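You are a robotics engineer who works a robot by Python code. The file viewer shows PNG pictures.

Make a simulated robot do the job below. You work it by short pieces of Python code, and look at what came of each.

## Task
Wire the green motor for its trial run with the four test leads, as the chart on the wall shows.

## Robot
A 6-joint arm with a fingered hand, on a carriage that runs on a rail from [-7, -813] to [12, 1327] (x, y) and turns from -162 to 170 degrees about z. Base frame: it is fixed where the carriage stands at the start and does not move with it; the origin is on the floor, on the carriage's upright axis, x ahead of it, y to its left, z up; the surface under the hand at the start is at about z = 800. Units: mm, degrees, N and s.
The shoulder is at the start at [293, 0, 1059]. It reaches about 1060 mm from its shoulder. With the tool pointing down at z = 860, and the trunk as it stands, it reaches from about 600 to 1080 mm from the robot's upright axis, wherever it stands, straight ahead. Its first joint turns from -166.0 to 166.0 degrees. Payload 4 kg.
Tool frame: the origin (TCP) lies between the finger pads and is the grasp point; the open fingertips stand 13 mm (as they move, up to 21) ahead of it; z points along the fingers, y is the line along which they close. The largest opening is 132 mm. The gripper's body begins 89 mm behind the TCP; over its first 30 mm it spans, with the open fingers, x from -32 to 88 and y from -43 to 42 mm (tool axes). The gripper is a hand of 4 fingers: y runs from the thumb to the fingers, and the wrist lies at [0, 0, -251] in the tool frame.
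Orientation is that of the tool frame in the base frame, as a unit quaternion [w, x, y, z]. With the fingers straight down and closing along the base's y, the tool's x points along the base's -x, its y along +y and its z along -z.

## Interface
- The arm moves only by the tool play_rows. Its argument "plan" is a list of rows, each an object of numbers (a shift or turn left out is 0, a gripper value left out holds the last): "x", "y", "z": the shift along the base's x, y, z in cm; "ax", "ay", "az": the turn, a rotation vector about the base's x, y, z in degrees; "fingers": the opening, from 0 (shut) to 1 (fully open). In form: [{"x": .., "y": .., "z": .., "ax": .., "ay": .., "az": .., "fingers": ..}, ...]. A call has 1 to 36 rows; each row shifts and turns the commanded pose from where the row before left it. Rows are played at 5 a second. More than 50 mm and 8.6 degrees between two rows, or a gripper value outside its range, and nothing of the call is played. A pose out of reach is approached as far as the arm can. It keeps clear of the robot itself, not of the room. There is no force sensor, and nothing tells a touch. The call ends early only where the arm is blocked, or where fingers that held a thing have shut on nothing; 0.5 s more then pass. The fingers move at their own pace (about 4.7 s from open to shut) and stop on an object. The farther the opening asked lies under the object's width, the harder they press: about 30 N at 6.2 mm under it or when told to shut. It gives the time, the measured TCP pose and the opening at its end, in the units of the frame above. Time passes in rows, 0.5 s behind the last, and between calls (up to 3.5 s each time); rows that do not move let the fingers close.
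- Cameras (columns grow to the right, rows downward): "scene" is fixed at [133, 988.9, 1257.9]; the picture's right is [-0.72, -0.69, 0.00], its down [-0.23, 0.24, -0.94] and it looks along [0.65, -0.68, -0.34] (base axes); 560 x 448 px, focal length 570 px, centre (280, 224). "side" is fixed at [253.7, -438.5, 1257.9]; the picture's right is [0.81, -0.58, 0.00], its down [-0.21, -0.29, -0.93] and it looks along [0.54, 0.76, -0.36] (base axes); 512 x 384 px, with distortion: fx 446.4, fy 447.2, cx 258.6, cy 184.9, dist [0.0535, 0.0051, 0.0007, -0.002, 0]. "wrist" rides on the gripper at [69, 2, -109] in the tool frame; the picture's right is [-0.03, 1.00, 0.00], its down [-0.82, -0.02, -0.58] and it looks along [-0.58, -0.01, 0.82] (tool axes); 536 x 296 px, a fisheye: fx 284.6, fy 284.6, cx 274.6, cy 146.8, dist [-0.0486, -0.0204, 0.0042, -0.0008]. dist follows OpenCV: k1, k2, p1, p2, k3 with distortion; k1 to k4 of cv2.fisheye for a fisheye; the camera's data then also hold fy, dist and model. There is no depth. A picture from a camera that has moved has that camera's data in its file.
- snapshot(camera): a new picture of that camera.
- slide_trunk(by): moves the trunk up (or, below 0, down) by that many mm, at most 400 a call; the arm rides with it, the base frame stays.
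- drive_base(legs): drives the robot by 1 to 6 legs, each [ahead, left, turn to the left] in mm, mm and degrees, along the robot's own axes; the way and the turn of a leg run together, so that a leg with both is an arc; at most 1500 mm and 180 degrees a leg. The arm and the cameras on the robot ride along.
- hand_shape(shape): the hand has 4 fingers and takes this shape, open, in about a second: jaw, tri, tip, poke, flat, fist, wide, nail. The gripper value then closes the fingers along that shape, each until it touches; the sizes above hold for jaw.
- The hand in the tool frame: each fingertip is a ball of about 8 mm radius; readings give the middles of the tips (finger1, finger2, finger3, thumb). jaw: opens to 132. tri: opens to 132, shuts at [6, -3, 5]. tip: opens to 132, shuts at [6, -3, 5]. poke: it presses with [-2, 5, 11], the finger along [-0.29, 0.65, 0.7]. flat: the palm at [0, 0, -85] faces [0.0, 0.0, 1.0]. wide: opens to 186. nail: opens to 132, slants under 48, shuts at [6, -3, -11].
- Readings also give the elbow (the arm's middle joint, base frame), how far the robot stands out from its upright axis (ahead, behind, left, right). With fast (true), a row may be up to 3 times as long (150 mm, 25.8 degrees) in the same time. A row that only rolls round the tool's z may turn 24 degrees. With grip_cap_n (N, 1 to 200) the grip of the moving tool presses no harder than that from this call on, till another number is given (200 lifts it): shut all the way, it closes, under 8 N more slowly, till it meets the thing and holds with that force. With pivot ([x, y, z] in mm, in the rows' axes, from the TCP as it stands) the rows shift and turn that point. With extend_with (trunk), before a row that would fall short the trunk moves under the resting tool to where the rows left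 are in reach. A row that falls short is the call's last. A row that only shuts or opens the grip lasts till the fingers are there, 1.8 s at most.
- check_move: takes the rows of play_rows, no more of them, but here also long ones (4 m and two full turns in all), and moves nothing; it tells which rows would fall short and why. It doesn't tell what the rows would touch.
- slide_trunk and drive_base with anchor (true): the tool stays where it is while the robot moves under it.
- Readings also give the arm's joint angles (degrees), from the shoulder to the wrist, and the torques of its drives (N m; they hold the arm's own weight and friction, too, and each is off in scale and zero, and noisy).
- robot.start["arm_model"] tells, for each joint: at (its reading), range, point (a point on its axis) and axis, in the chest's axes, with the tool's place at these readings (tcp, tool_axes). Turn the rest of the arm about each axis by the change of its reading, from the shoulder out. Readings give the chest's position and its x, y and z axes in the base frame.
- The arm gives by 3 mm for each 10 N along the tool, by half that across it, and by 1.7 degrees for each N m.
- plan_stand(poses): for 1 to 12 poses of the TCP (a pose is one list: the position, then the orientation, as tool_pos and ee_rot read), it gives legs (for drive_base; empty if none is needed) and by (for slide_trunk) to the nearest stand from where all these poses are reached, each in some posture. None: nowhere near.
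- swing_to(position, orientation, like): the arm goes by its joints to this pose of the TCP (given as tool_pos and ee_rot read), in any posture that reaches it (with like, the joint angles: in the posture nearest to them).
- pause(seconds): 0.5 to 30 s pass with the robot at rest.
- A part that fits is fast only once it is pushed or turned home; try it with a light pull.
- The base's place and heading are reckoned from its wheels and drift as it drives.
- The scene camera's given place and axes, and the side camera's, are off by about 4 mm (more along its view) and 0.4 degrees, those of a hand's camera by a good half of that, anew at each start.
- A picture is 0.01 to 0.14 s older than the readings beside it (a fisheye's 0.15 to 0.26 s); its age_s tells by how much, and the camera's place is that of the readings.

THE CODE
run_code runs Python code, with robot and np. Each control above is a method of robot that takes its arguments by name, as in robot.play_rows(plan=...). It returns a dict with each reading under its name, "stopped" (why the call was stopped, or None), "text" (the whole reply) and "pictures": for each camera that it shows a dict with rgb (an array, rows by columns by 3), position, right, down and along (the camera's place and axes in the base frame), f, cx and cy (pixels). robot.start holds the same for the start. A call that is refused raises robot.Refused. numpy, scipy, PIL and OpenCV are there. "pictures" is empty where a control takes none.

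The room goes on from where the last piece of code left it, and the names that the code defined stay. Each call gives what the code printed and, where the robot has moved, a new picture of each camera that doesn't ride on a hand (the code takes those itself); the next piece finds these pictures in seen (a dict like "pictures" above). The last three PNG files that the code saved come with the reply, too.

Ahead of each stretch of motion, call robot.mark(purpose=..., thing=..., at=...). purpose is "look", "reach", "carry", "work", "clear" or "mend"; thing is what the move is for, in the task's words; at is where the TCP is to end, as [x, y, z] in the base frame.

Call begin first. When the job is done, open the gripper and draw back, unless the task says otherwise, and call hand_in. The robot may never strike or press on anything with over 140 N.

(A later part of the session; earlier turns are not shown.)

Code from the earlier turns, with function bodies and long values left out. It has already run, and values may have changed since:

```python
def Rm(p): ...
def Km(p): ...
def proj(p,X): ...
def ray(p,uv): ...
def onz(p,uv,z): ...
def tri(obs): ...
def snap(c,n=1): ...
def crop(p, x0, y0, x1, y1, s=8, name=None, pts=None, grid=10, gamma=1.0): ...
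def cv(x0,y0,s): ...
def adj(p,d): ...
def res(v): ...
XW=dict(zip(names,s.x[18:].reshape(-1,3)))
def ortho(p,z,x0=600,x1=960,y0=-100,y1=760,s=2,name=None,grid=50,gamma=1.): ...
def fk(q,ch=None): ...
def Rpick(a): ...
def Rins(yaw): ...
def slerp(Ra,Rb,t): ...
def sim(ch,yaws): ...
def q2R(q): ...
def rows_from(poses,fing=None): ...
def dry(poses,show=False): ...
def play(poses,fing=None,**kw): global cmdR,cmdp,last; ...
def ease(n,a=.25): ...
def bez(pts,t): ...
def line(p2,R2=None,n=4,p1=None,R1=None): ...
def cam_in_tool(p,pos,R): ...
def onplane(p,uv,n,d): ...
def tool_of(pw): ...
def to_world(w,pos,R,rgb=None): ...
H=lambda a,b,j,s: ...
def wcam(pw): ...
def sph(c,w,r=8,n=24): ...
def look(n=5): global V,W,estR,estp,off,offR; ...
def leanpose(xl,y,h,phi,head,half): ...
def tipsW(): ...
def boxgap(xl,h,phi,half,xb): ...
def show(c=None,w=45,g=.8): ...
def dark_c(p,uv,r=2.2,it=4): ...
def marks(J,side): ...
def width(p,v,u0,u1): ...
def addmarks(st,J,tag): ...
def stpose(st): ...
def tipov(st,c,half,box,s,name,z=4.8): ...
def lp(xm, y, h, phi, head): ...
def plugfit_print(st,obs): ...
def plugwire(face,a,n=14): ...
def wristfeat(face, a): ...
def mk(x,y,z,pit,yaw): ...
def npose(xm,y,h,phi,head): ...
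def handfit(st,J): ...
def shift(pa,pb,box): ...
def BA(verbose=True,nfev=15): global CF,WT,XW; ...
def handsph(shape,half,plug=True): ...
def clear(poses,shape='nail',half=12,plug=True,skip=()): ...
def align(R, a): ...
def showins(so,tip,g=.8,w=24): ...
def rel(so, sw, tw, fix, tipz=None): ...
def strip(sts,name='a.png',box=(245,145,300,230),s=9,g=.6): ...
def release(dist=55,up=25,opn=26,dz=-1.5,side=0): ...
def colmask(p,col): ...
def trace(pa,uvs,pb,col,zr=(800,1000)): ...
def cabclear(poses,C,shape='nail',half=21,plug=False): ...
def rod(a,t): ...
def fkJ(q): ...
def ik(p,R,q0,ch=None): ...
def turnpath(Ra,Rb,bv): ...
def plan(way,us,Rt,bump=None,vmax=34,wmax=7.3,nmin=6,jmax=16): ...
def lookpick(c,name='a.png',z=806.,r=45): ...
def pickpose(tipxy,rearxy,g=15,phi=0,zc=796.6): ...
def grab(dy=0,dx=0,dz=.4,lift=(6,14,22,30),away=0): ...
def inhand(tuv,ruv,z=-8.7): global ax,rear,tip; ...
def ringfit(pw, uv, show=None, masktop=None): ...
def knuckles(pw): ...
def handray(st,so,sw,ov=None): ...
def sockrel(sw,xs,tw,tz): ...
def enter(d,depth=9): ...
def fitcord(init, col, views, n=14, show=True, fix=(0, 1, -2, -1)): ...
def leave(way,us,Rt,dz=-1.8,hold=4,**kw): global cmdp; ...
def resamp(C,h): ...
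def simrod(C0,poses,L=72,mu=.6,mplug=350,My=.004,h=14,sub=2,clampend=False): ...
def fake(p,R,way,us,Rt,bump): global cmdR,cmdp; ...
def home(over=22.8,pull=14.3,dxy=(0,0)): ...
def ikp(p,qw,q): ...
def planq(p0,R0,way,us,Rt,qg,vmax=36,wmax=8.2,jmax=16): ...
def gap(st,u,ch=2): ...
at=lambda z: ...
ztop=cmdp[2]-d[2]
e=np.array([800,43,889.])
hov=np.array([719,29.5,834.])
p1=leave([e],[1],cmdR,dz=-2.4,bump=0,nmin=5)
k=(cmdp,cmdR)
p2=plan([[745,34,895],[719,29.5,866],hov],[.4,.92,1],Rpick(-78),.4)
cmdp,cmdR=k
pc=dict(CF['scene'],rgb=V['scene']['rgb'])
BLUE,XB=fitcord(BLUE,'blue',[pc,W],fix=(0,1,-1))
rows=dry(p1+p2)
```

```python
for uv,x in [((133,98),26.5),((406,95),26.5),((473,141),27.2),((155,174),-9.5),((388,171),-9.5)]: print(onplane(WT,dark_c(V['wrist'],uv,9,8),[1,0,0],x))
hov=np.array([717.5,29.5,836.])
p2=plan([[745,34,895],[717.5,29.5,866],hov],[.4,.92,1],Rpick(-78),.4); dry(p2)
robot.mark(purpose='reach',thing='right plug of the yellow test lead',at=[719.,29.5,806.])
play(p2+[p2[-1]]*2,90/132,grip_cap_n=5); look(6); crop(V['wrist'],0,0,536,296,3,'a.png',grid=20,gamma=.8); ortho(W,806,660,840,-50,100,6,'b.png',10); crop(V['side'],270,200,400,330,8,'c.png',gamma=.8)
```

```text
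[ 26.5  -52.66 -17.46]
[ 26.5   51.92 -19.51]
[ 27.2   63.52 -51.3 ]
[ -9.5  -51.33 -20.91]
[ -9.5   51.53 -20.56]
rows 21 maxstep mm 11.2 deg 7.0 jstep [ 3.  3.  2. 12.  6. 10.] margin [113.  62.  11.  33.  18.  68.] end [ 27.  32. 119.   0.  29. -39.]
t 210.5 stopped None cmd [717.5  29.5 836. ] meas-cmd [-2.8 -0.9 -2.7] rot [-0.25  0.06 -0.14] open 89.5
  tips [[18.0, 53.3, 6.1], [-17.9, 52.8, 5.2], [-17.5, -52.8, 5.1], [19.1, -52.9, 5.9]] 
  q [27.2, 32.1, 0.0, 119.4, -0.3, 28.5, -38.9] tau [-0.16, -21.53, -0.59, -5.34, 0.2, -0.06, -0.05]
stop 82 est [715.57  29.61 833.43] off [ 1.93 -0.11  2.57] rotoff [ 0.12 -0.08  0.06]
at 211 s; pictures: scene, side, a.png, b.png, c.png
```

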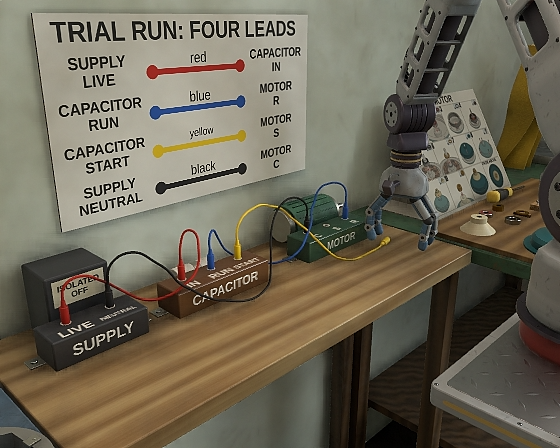

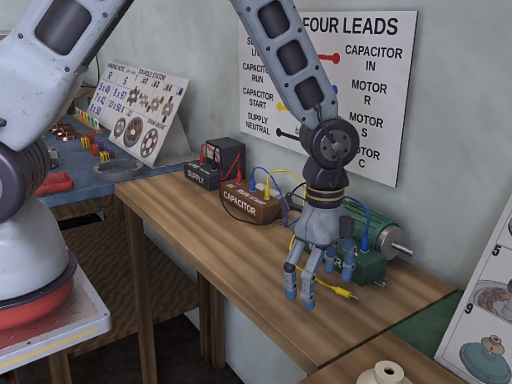

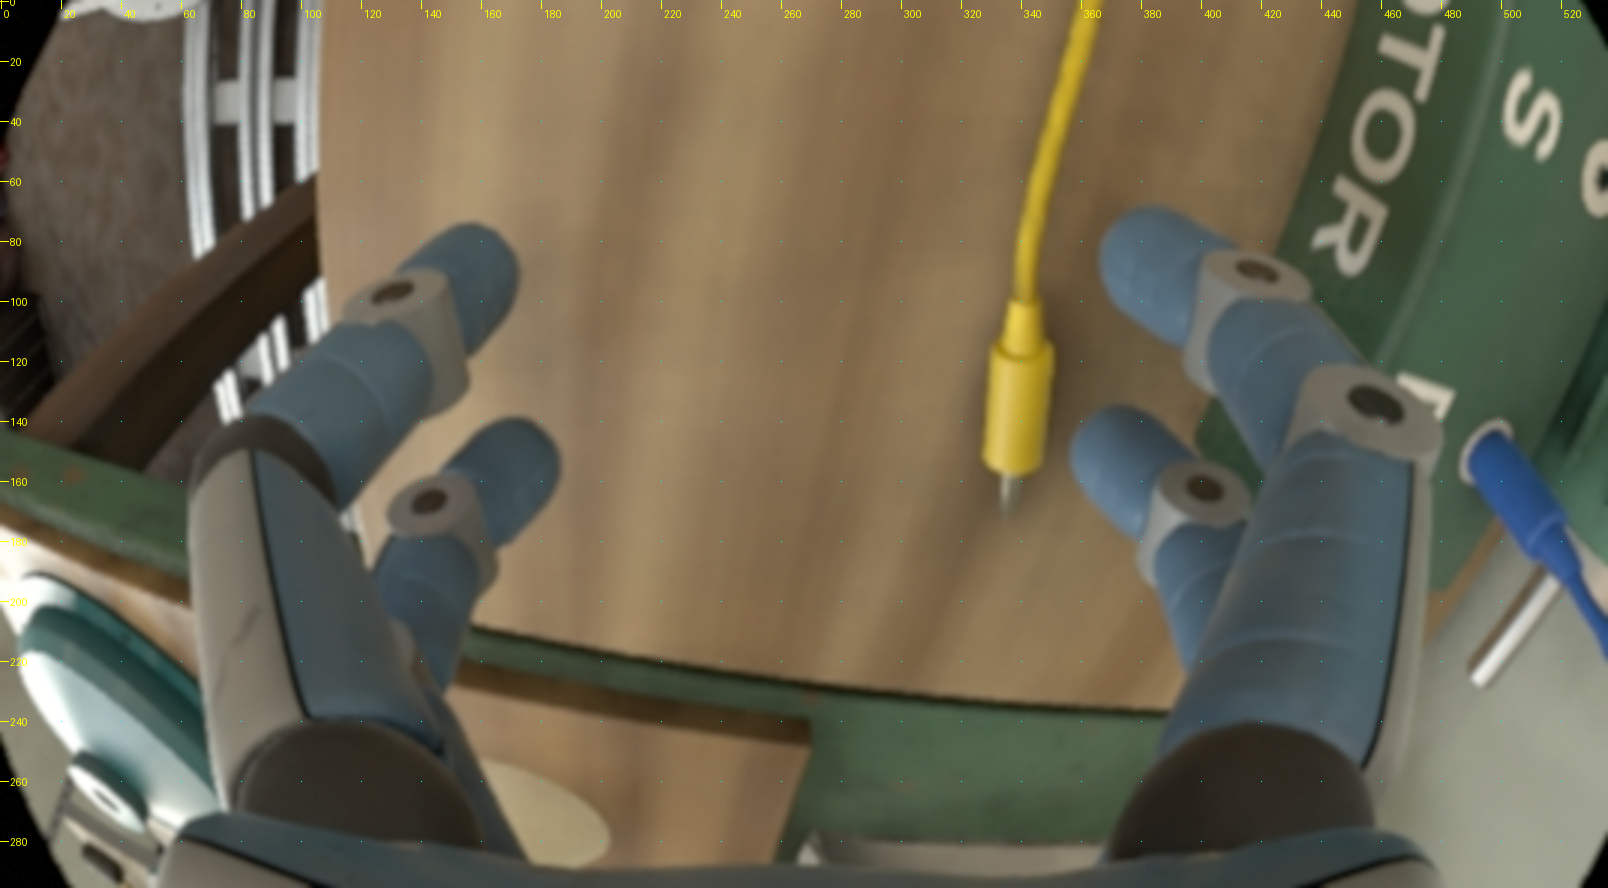

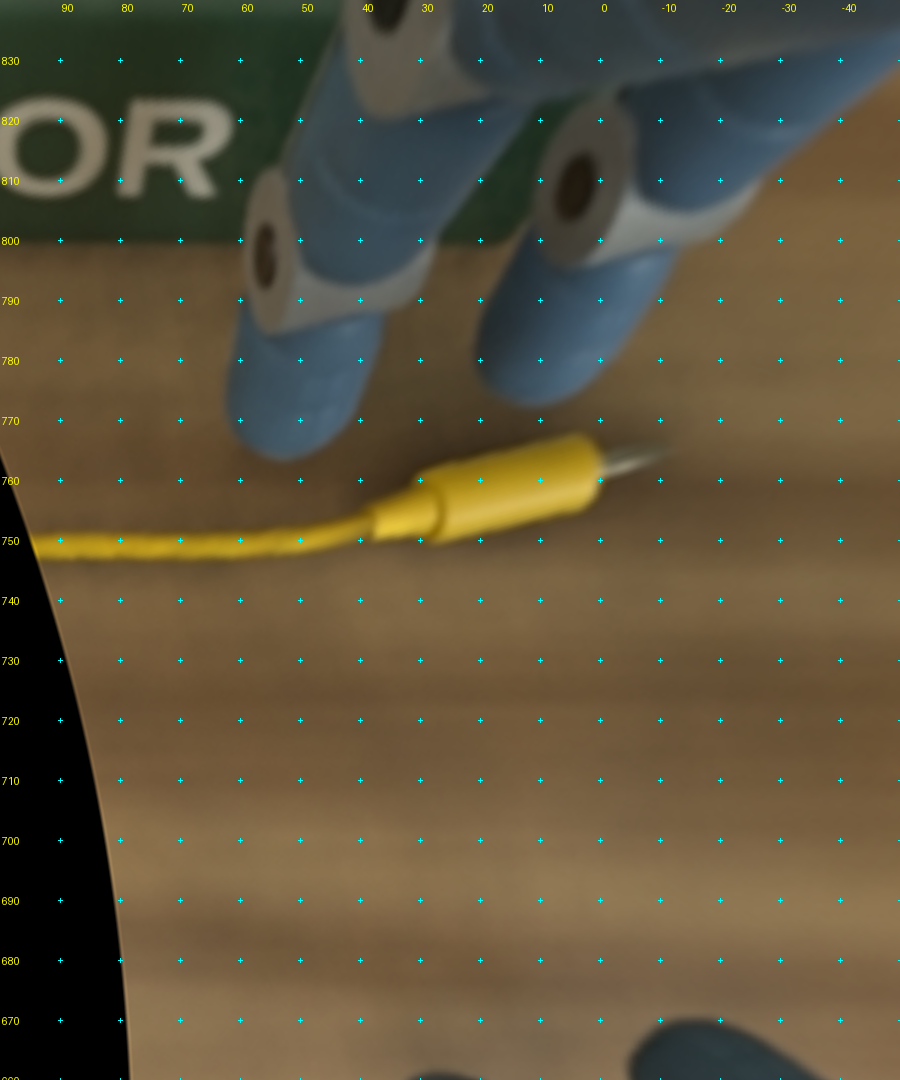

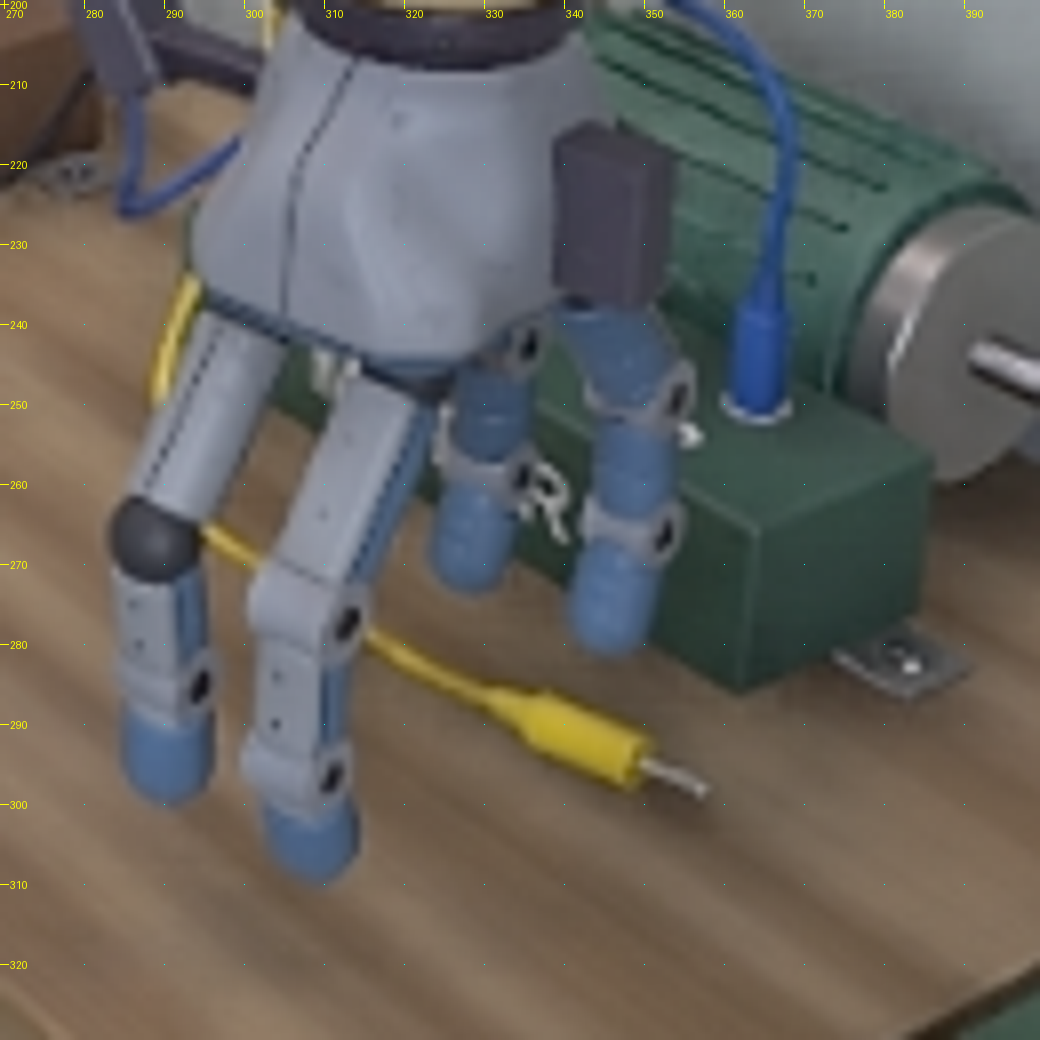

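```python
f_=cmdR[:,1].copy(); print(f_)
p=cmdp+3.4*f_; p[2]=813.7
poses=plan([p+[0,0,12],p],[1,1],cmdR,0,vmax=9,nmin=5); dry(poses); clear(poses,'jaw',half=53,plug=False)
robot.mark(purpose='reach',thing='right plug of the yellow test lead',at=p.tolist())
play(poses+[poses[-1]]); look(6); crop(V['wrist'],260,30,460,230,6,'a.png',gamma=.7); crop(V['side'],280,240,380,330,10,'b.png',gamma=.8); crop(V['scene'],350,205,450,275,10,'c.png',gamma=.8)
```

```text
[0.98 0.21 0.  ]
rows 5 maxstep mm 7.1 deg 0.0 jstep [0. 1. 0. 0. 1. 0.] margin [137.  83.  28. 164.  86. 133.] end [ 27.  35. 119.   0.  26. -39.]
clear 5.5mot39 3.5mot39 3.1mot39 2.6tab0 0.4tab0
t 211.8 stopped None cmd [720.83  30.21 813.7 ] meas-cmd [-0.13  0.59  1.2 ] rot [-0.07 -0.09 -0.07] open 89.4
  tips [[18.3, 51.8, 4.0], [-18.1, 52.3, 5.0], [-17.5, -52.8, 5.1], [19.1, -52.9, 5.9]] 
  q [27.0, 34.8, 0.0, 118.8, 0.0, 26.3, -39.0] tau [-0.08, -20.22, -0.44, -4.42, 0.15, -0.21, -0.05]
stop 83 est [720.12  28.78 814.7 ] off [ 0.7   1.43 -1.  ] rotoff [0.13 0.22 0.16]
at 212 s; pictures: scene, side, a.png, b.png, c.png
```

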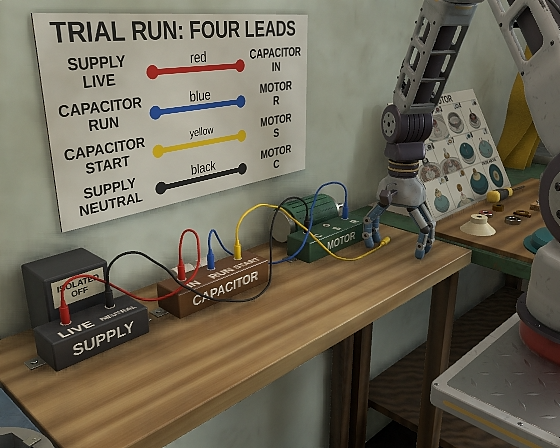

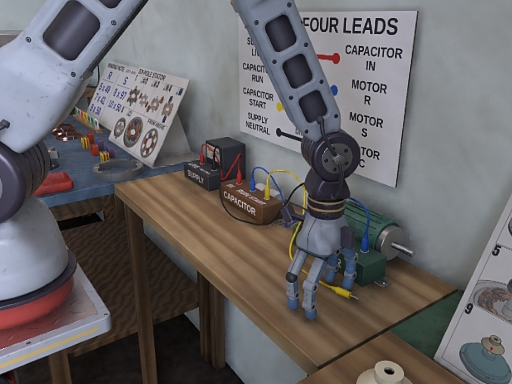

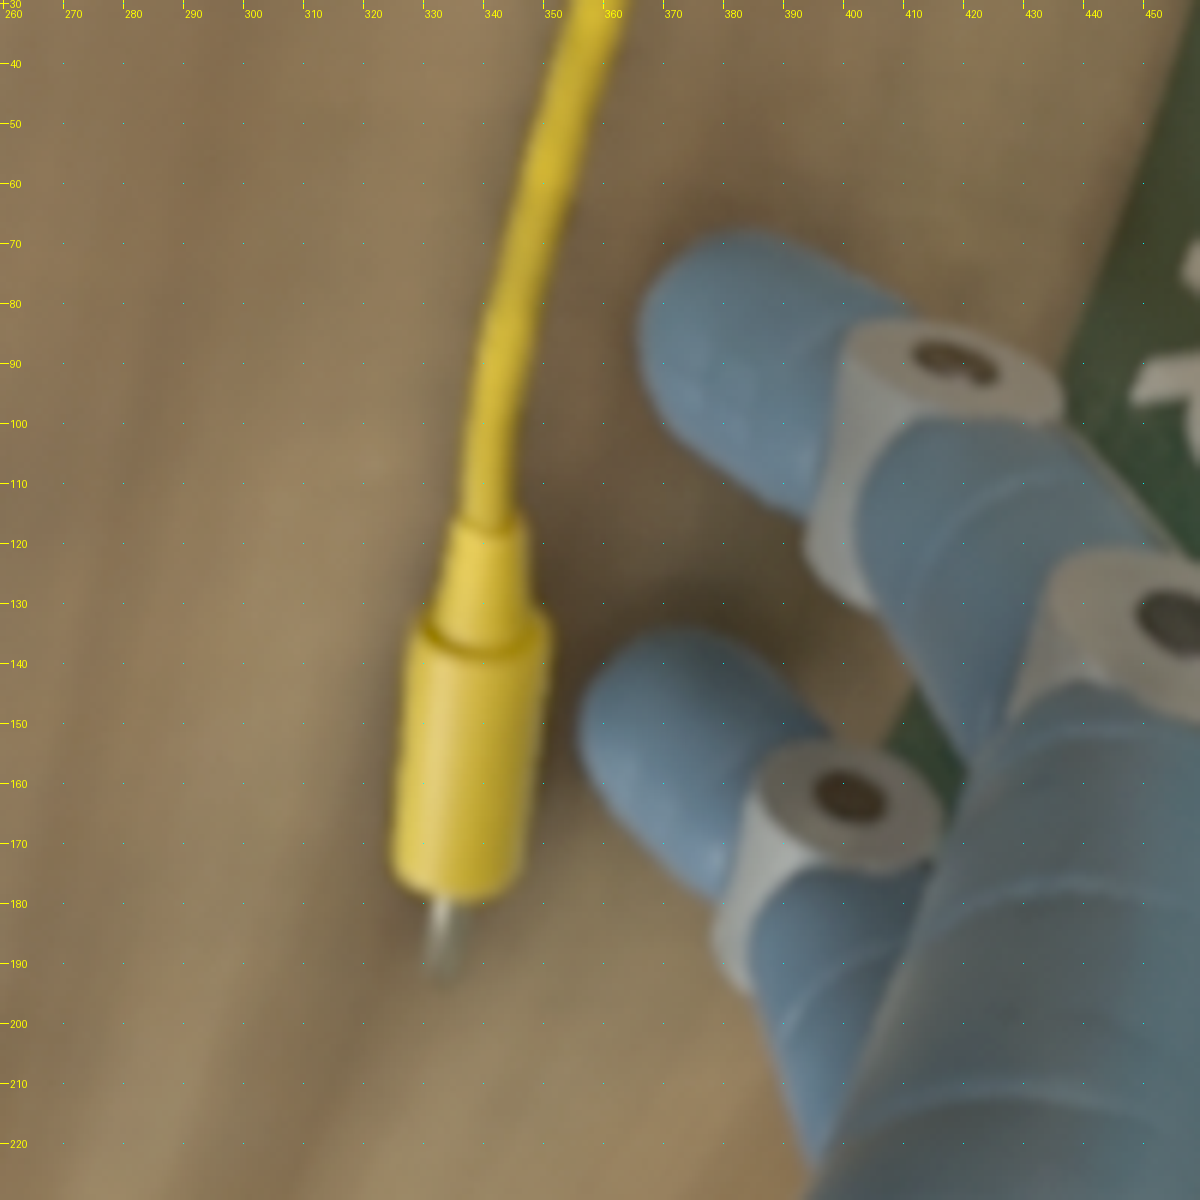

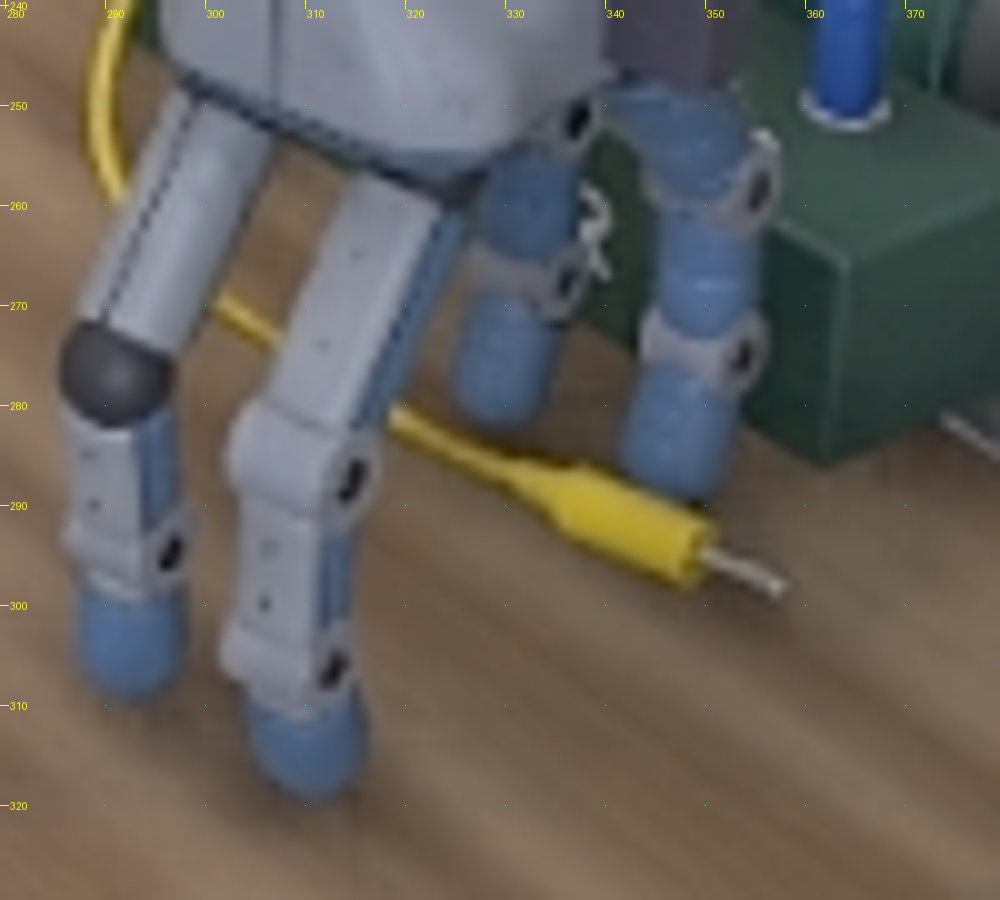

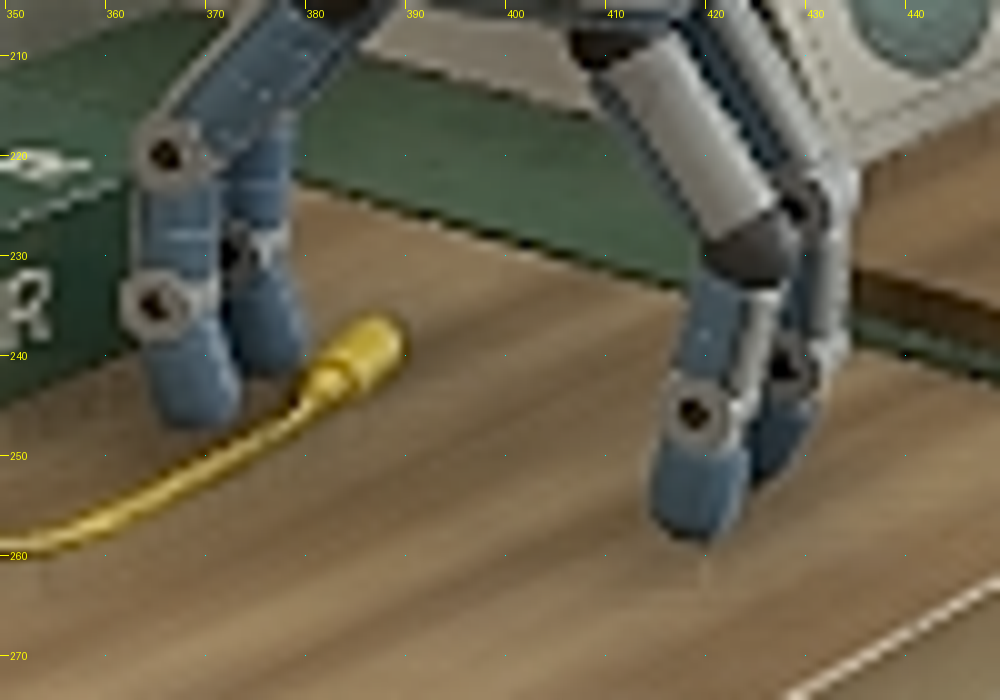

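```python
p=cmdp-30*f_+[0,0,1.1]
robot.mark(purpose='work',thing='right plug of the yellow test lead: slide it clear of the motor box',at=p.tolist())
poses=line(p,n=7,p1=cmdp+[0,0,1.1]); play(poses+[poses[-1]]); look(6); crop(V['wrist'],260,30,460,230,6,'a.png',gamma=.7); ortho(W,806,660,840,-50,100,6,'b.png',10)
```

```text
t 213.9 stopped None cmd [691.48  23.97 814.8 ] meas-cmd [ 0.82 -1.67 -0.6 ] rot [-0.16 -0.02 -0.07] open 90.0
  tips [[18.0, 53.3, 5.2], [-18.1, 52.3, 5.0], [-18.5, -54.3, 5.5], [19.1, -52.9, 5.9]] 
  q [29.3, 33.1, 0.0, 122.7, -0.2, 24.0, -41.1] tau [0.3, -18.71, -0.62, -2.78, 0.02, 0.16, -0.04]
stop 84 est [690.9   22.28 813.87] off [0.58 1.69 0.93] rotoff [0.12 0.13 0.2 ]
at 214 s; pictures: scene, side, a.png, b.png
```

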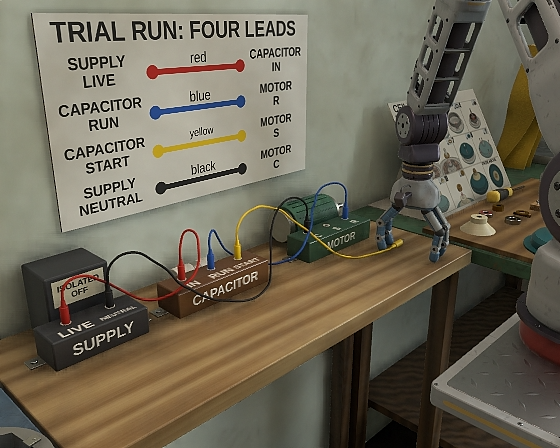

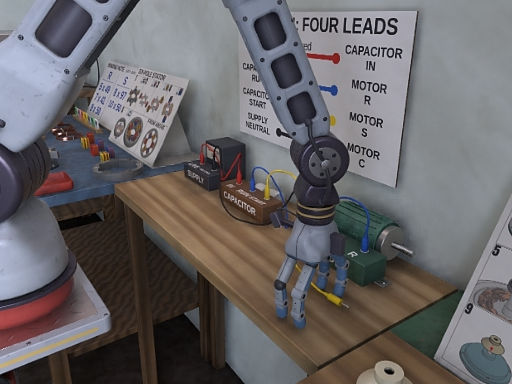

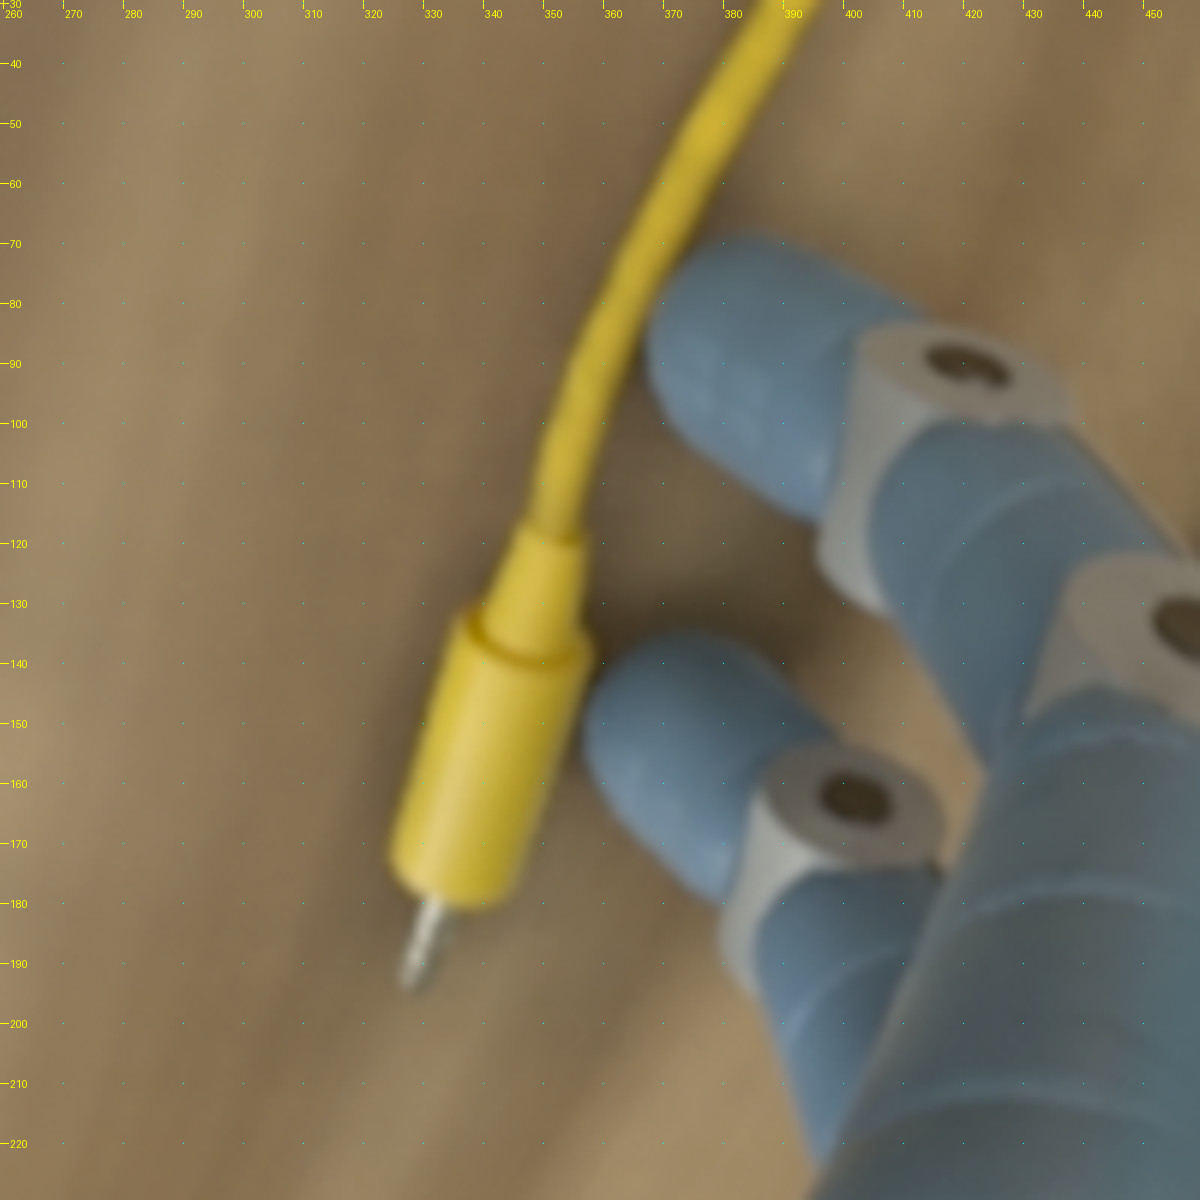

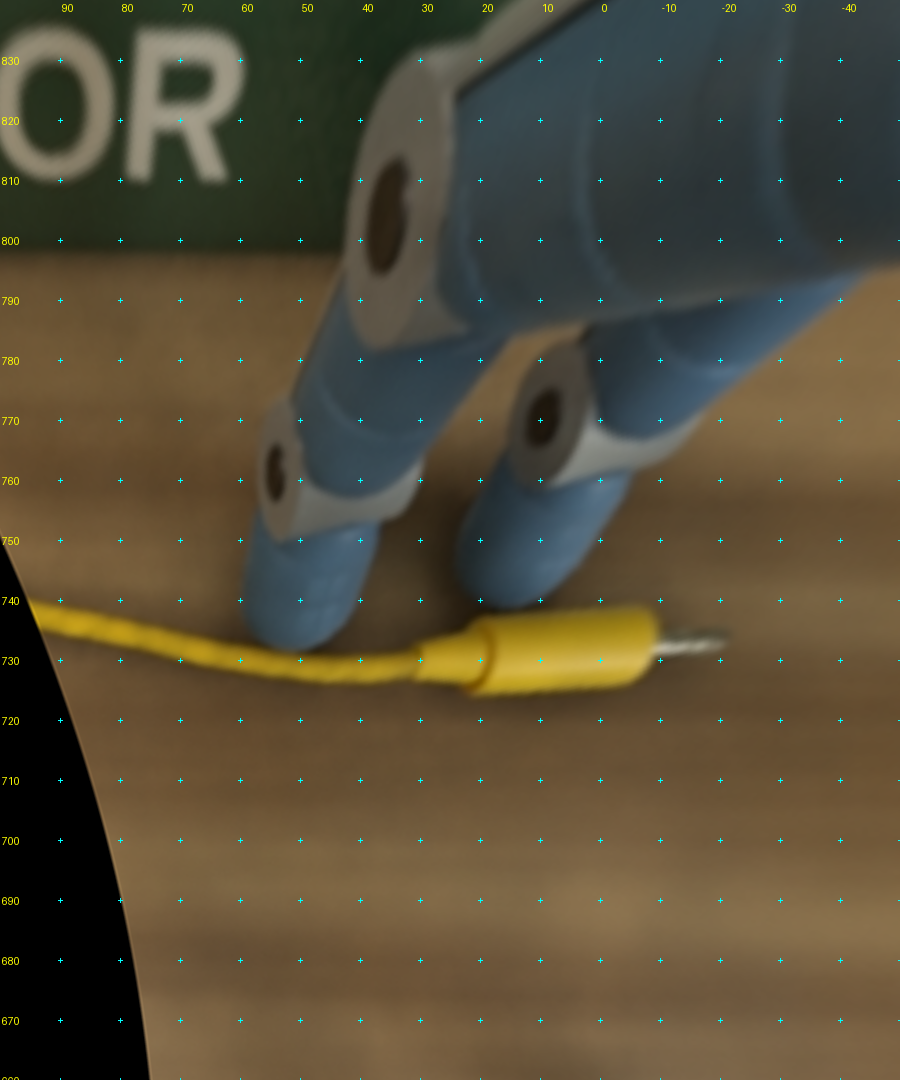

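```python
hov=np.array([731.5,29.3,815.5]); Rh=Rpick(-86.5)
robot.mark(purpose='reach',thing='right plug of the yellow test lead',at=[731.5,29.3,797.])
ts=np.r_[np.linspace(.09,.93,11),.98,1]; b=cmdp.copy()
poses=[(b+(hov-b)*t+[0,0,2.0*min(1,6*t,4*(1-t))],slerp(cmdR,Rh,t)) for t in ts]
play(poses+[poses[-1]]*2,{1:22/132}); look(6); lookpick([730,15]); crop(V['wrist'],0,0,536,296,2,'c.png',grid=0,gamma=.8)
```

```text
t 216.9 stopped None cmd [731.5  29.3 815.5] meas-cmd [ 0.4 -0.8 -2.1] rot [-0.09  0.24  0.06] open 22.4
  tips [[18.2, 19.3, -11.1], [-17.9, 19.4, -11.5], [-17.8, -18.8, -11.5], [19.0, -18.7, -10.9]] 
  q [26.4, 35.6, 0.0, 116.8, -0.4, 27.8, -29.9] tau [0.09, -23.04, -0.37, -5.08, 0.09, -0.09, -0.09]
stop 85 est [729.52  28.21 813.85] off [1.98 1.09 1.65] rotoff [ 0.04 -0.26 -0.03]
ortho: x= 775 -Y/10, y= 75 -X/10
at 217 s; pictures: scene, side, a.png, c.png
```

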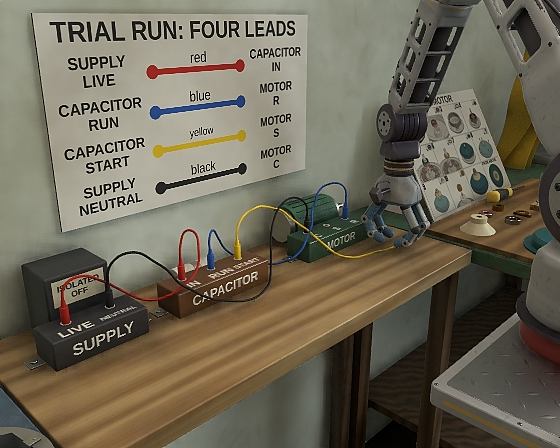

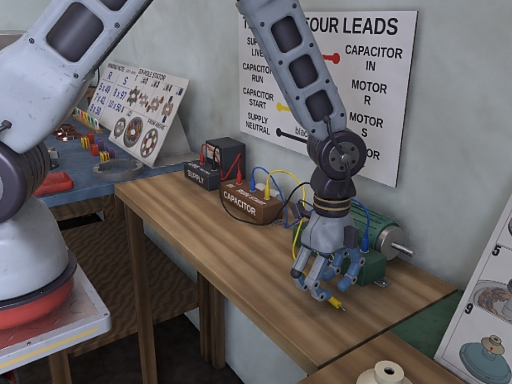

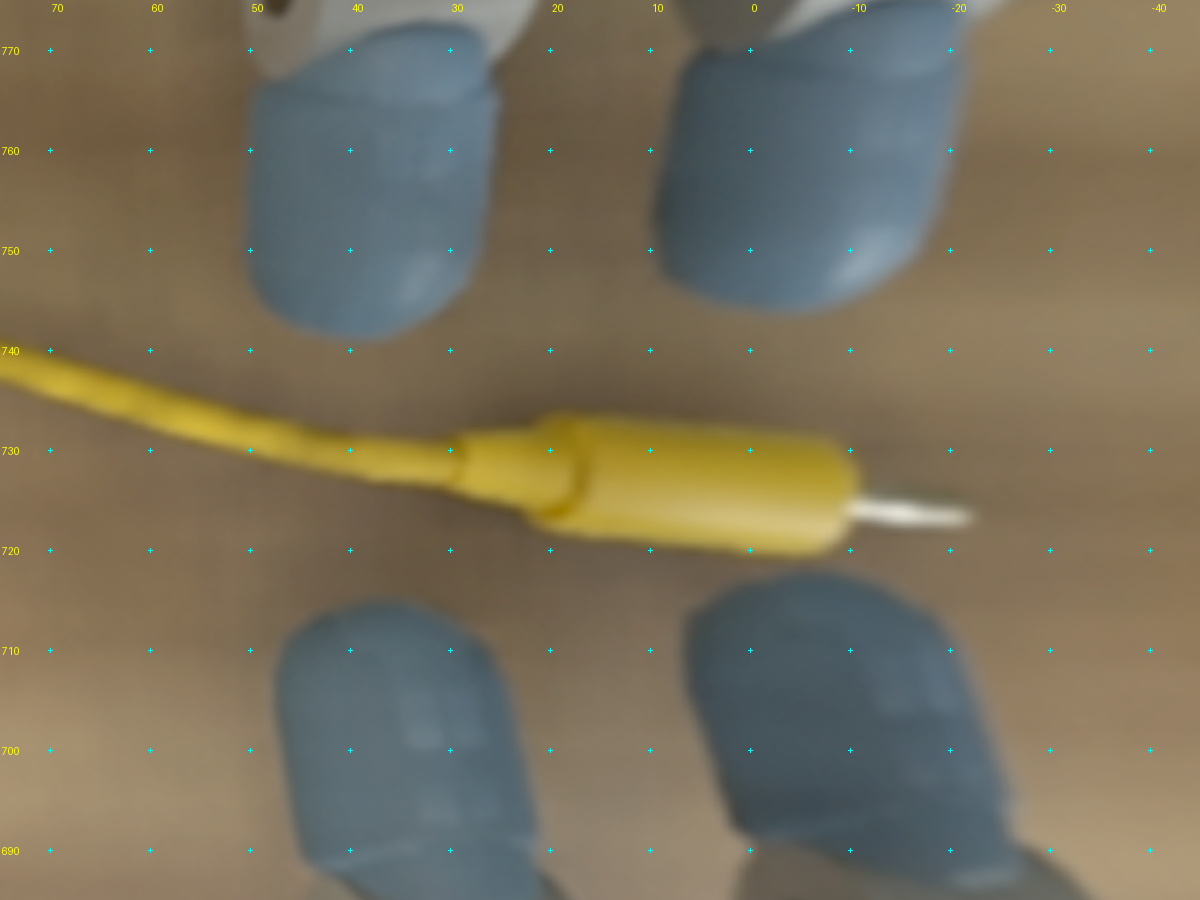

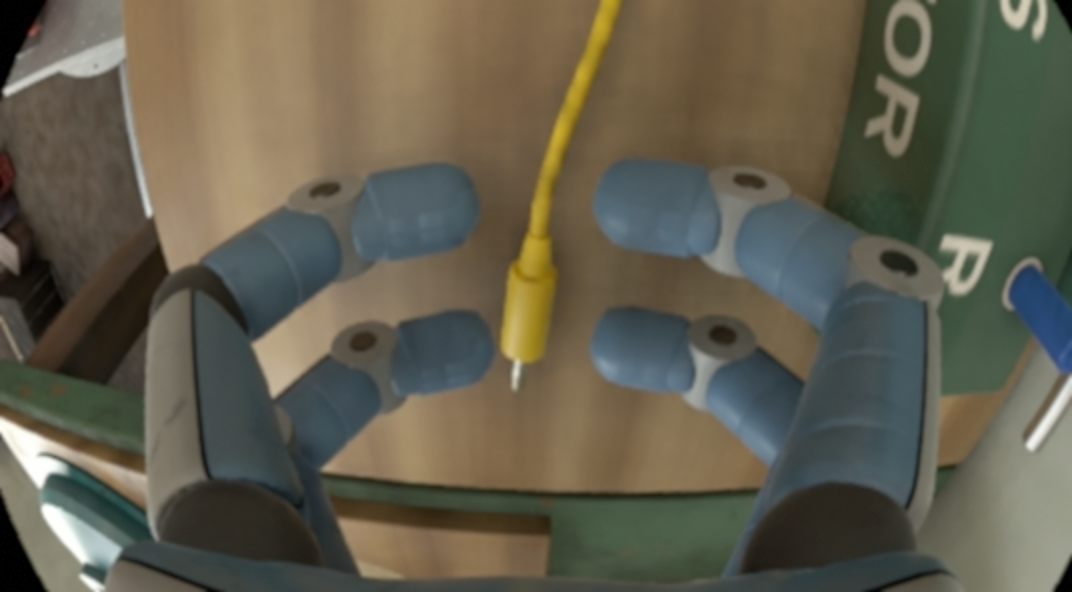

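```python
p,R=pickpose((723.8,-22),(727.9,19.5),15,zc=797.0); p=p+[-.3,0,0]
poses=plan([p+[0,0,11],p],[1,1],R,0,vmax=9,nmin=5); dry(poses); clear(poses,half=19.3,plug=False,skip=('table',))
robot.mark(purpose='reach',thing='right plug of the yellow test lead',at=p.tolist())
play(poses+[poses[-1]]*2); look(6); crop(V['wrist'],170,40,370,230,6,'a.png',gamma=.7)
```

```text
len 41.70203831948746 head -95.64223743202417 tcp [728.62  26.76 797.  ]
rows 6 maxstep mm 6.0 deg 4.3 jstep [0. 1. 0. 0. 1. 4.] margin [137.  81.  30. 164.  87. 142.] end [ 27.  37. 117.   0.  25. -21.]
clear 14.0mot42 13.7mot10 10.8mot10 7.7mot10 6.5mot10 6.3mot10
t 218.9 stopped None cmd [730.29  27.86 797.  ] meas-cmd [-1.39 -1.76  0.  ] rot [-0.05  0.09 -0.01] open 22.2
  tips [[18.2, 19.3, -11.1], [-17.9, 19.4, -11.5], [-17.8, -18.8, -11.5], [19.0, -18.7, -10.9]] 
  q [26.8, 37.4, 0.0, 117.5, 0.0, 24.9, -21.4] tau [0.12, -21.2, -0.74, -4.92, -0.01, -0.19, -0.06]
stop 86 est [727.07  26.77 797.25] off [ 3.23  1.09 -0.25] rotoff [ 0.2  -0.04 -0.04]
at 219 s; pictures: scene, side, a.png
```

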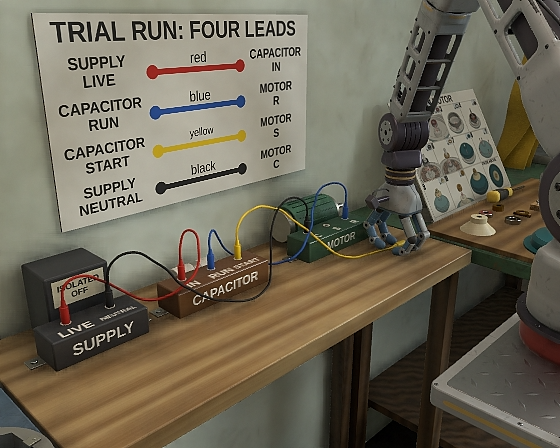

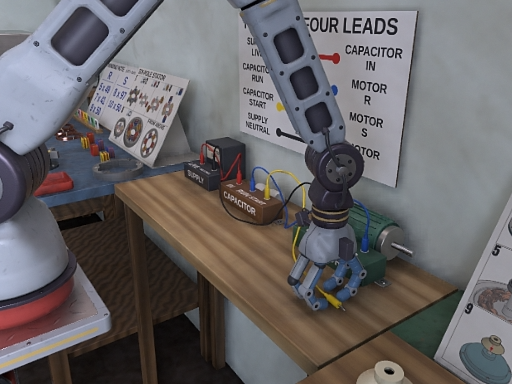

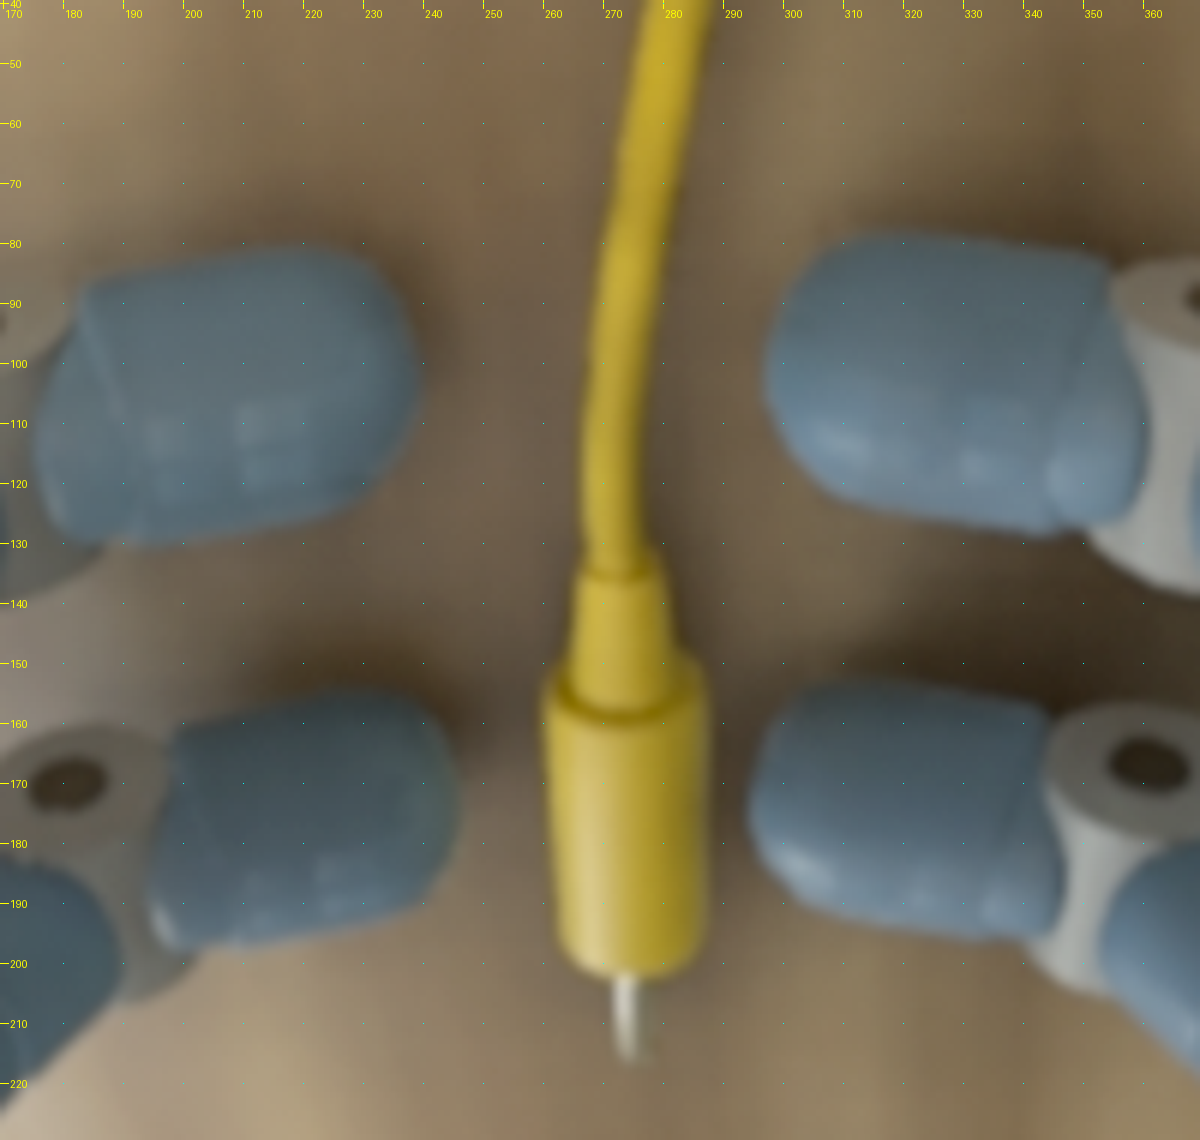

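```python
so='S'
robot.mark(purpose='carry',thing='right plug of the yellow test lead, to MOTOR S',at=[float(v) for v in XW[so]+[11,0,61]])
poses=grab(1.7,0.3,dz=0.1); play(poses+[poses[-1]],0.0,grip_cap_n=5); look(6); crop(V['wrist'],170,40,370,230,6,'a.png',gamma=.7); crop(V['scene'],180,165,440,315,6,'b.png',gamma=.8); crop(V['side'],210,150,420,320,6,'c.png',gamma=.8)
```

```text
t 221.7 stopped None cmd [732.02  27.99 827.11] meas-cmd [-2.02 -0.49 -0.91] rot [-0.14  0.02 -0.01] open 2.1
  tips [[18.5, 5.9, -10.3], [-17.7, 11.1, -11.6], [-17.8, -12.5, -10.4], [18.3, -9.0, -10.7]] 
  q [26.8, 34.1, 0.0, 117.1, 0.0, 28.6, -21.4] tau [0.18, -22.37, -0.77, -6.08, 0.14, 0.09, -0.11]
stop 87 est [729.42  25.22 827.04] off [2.6  2.77 0.06] rotoff [ 0.11 -0.01 -0.13]
at 222 s; pictures: scene, side, a.png, b.png, c.png
```

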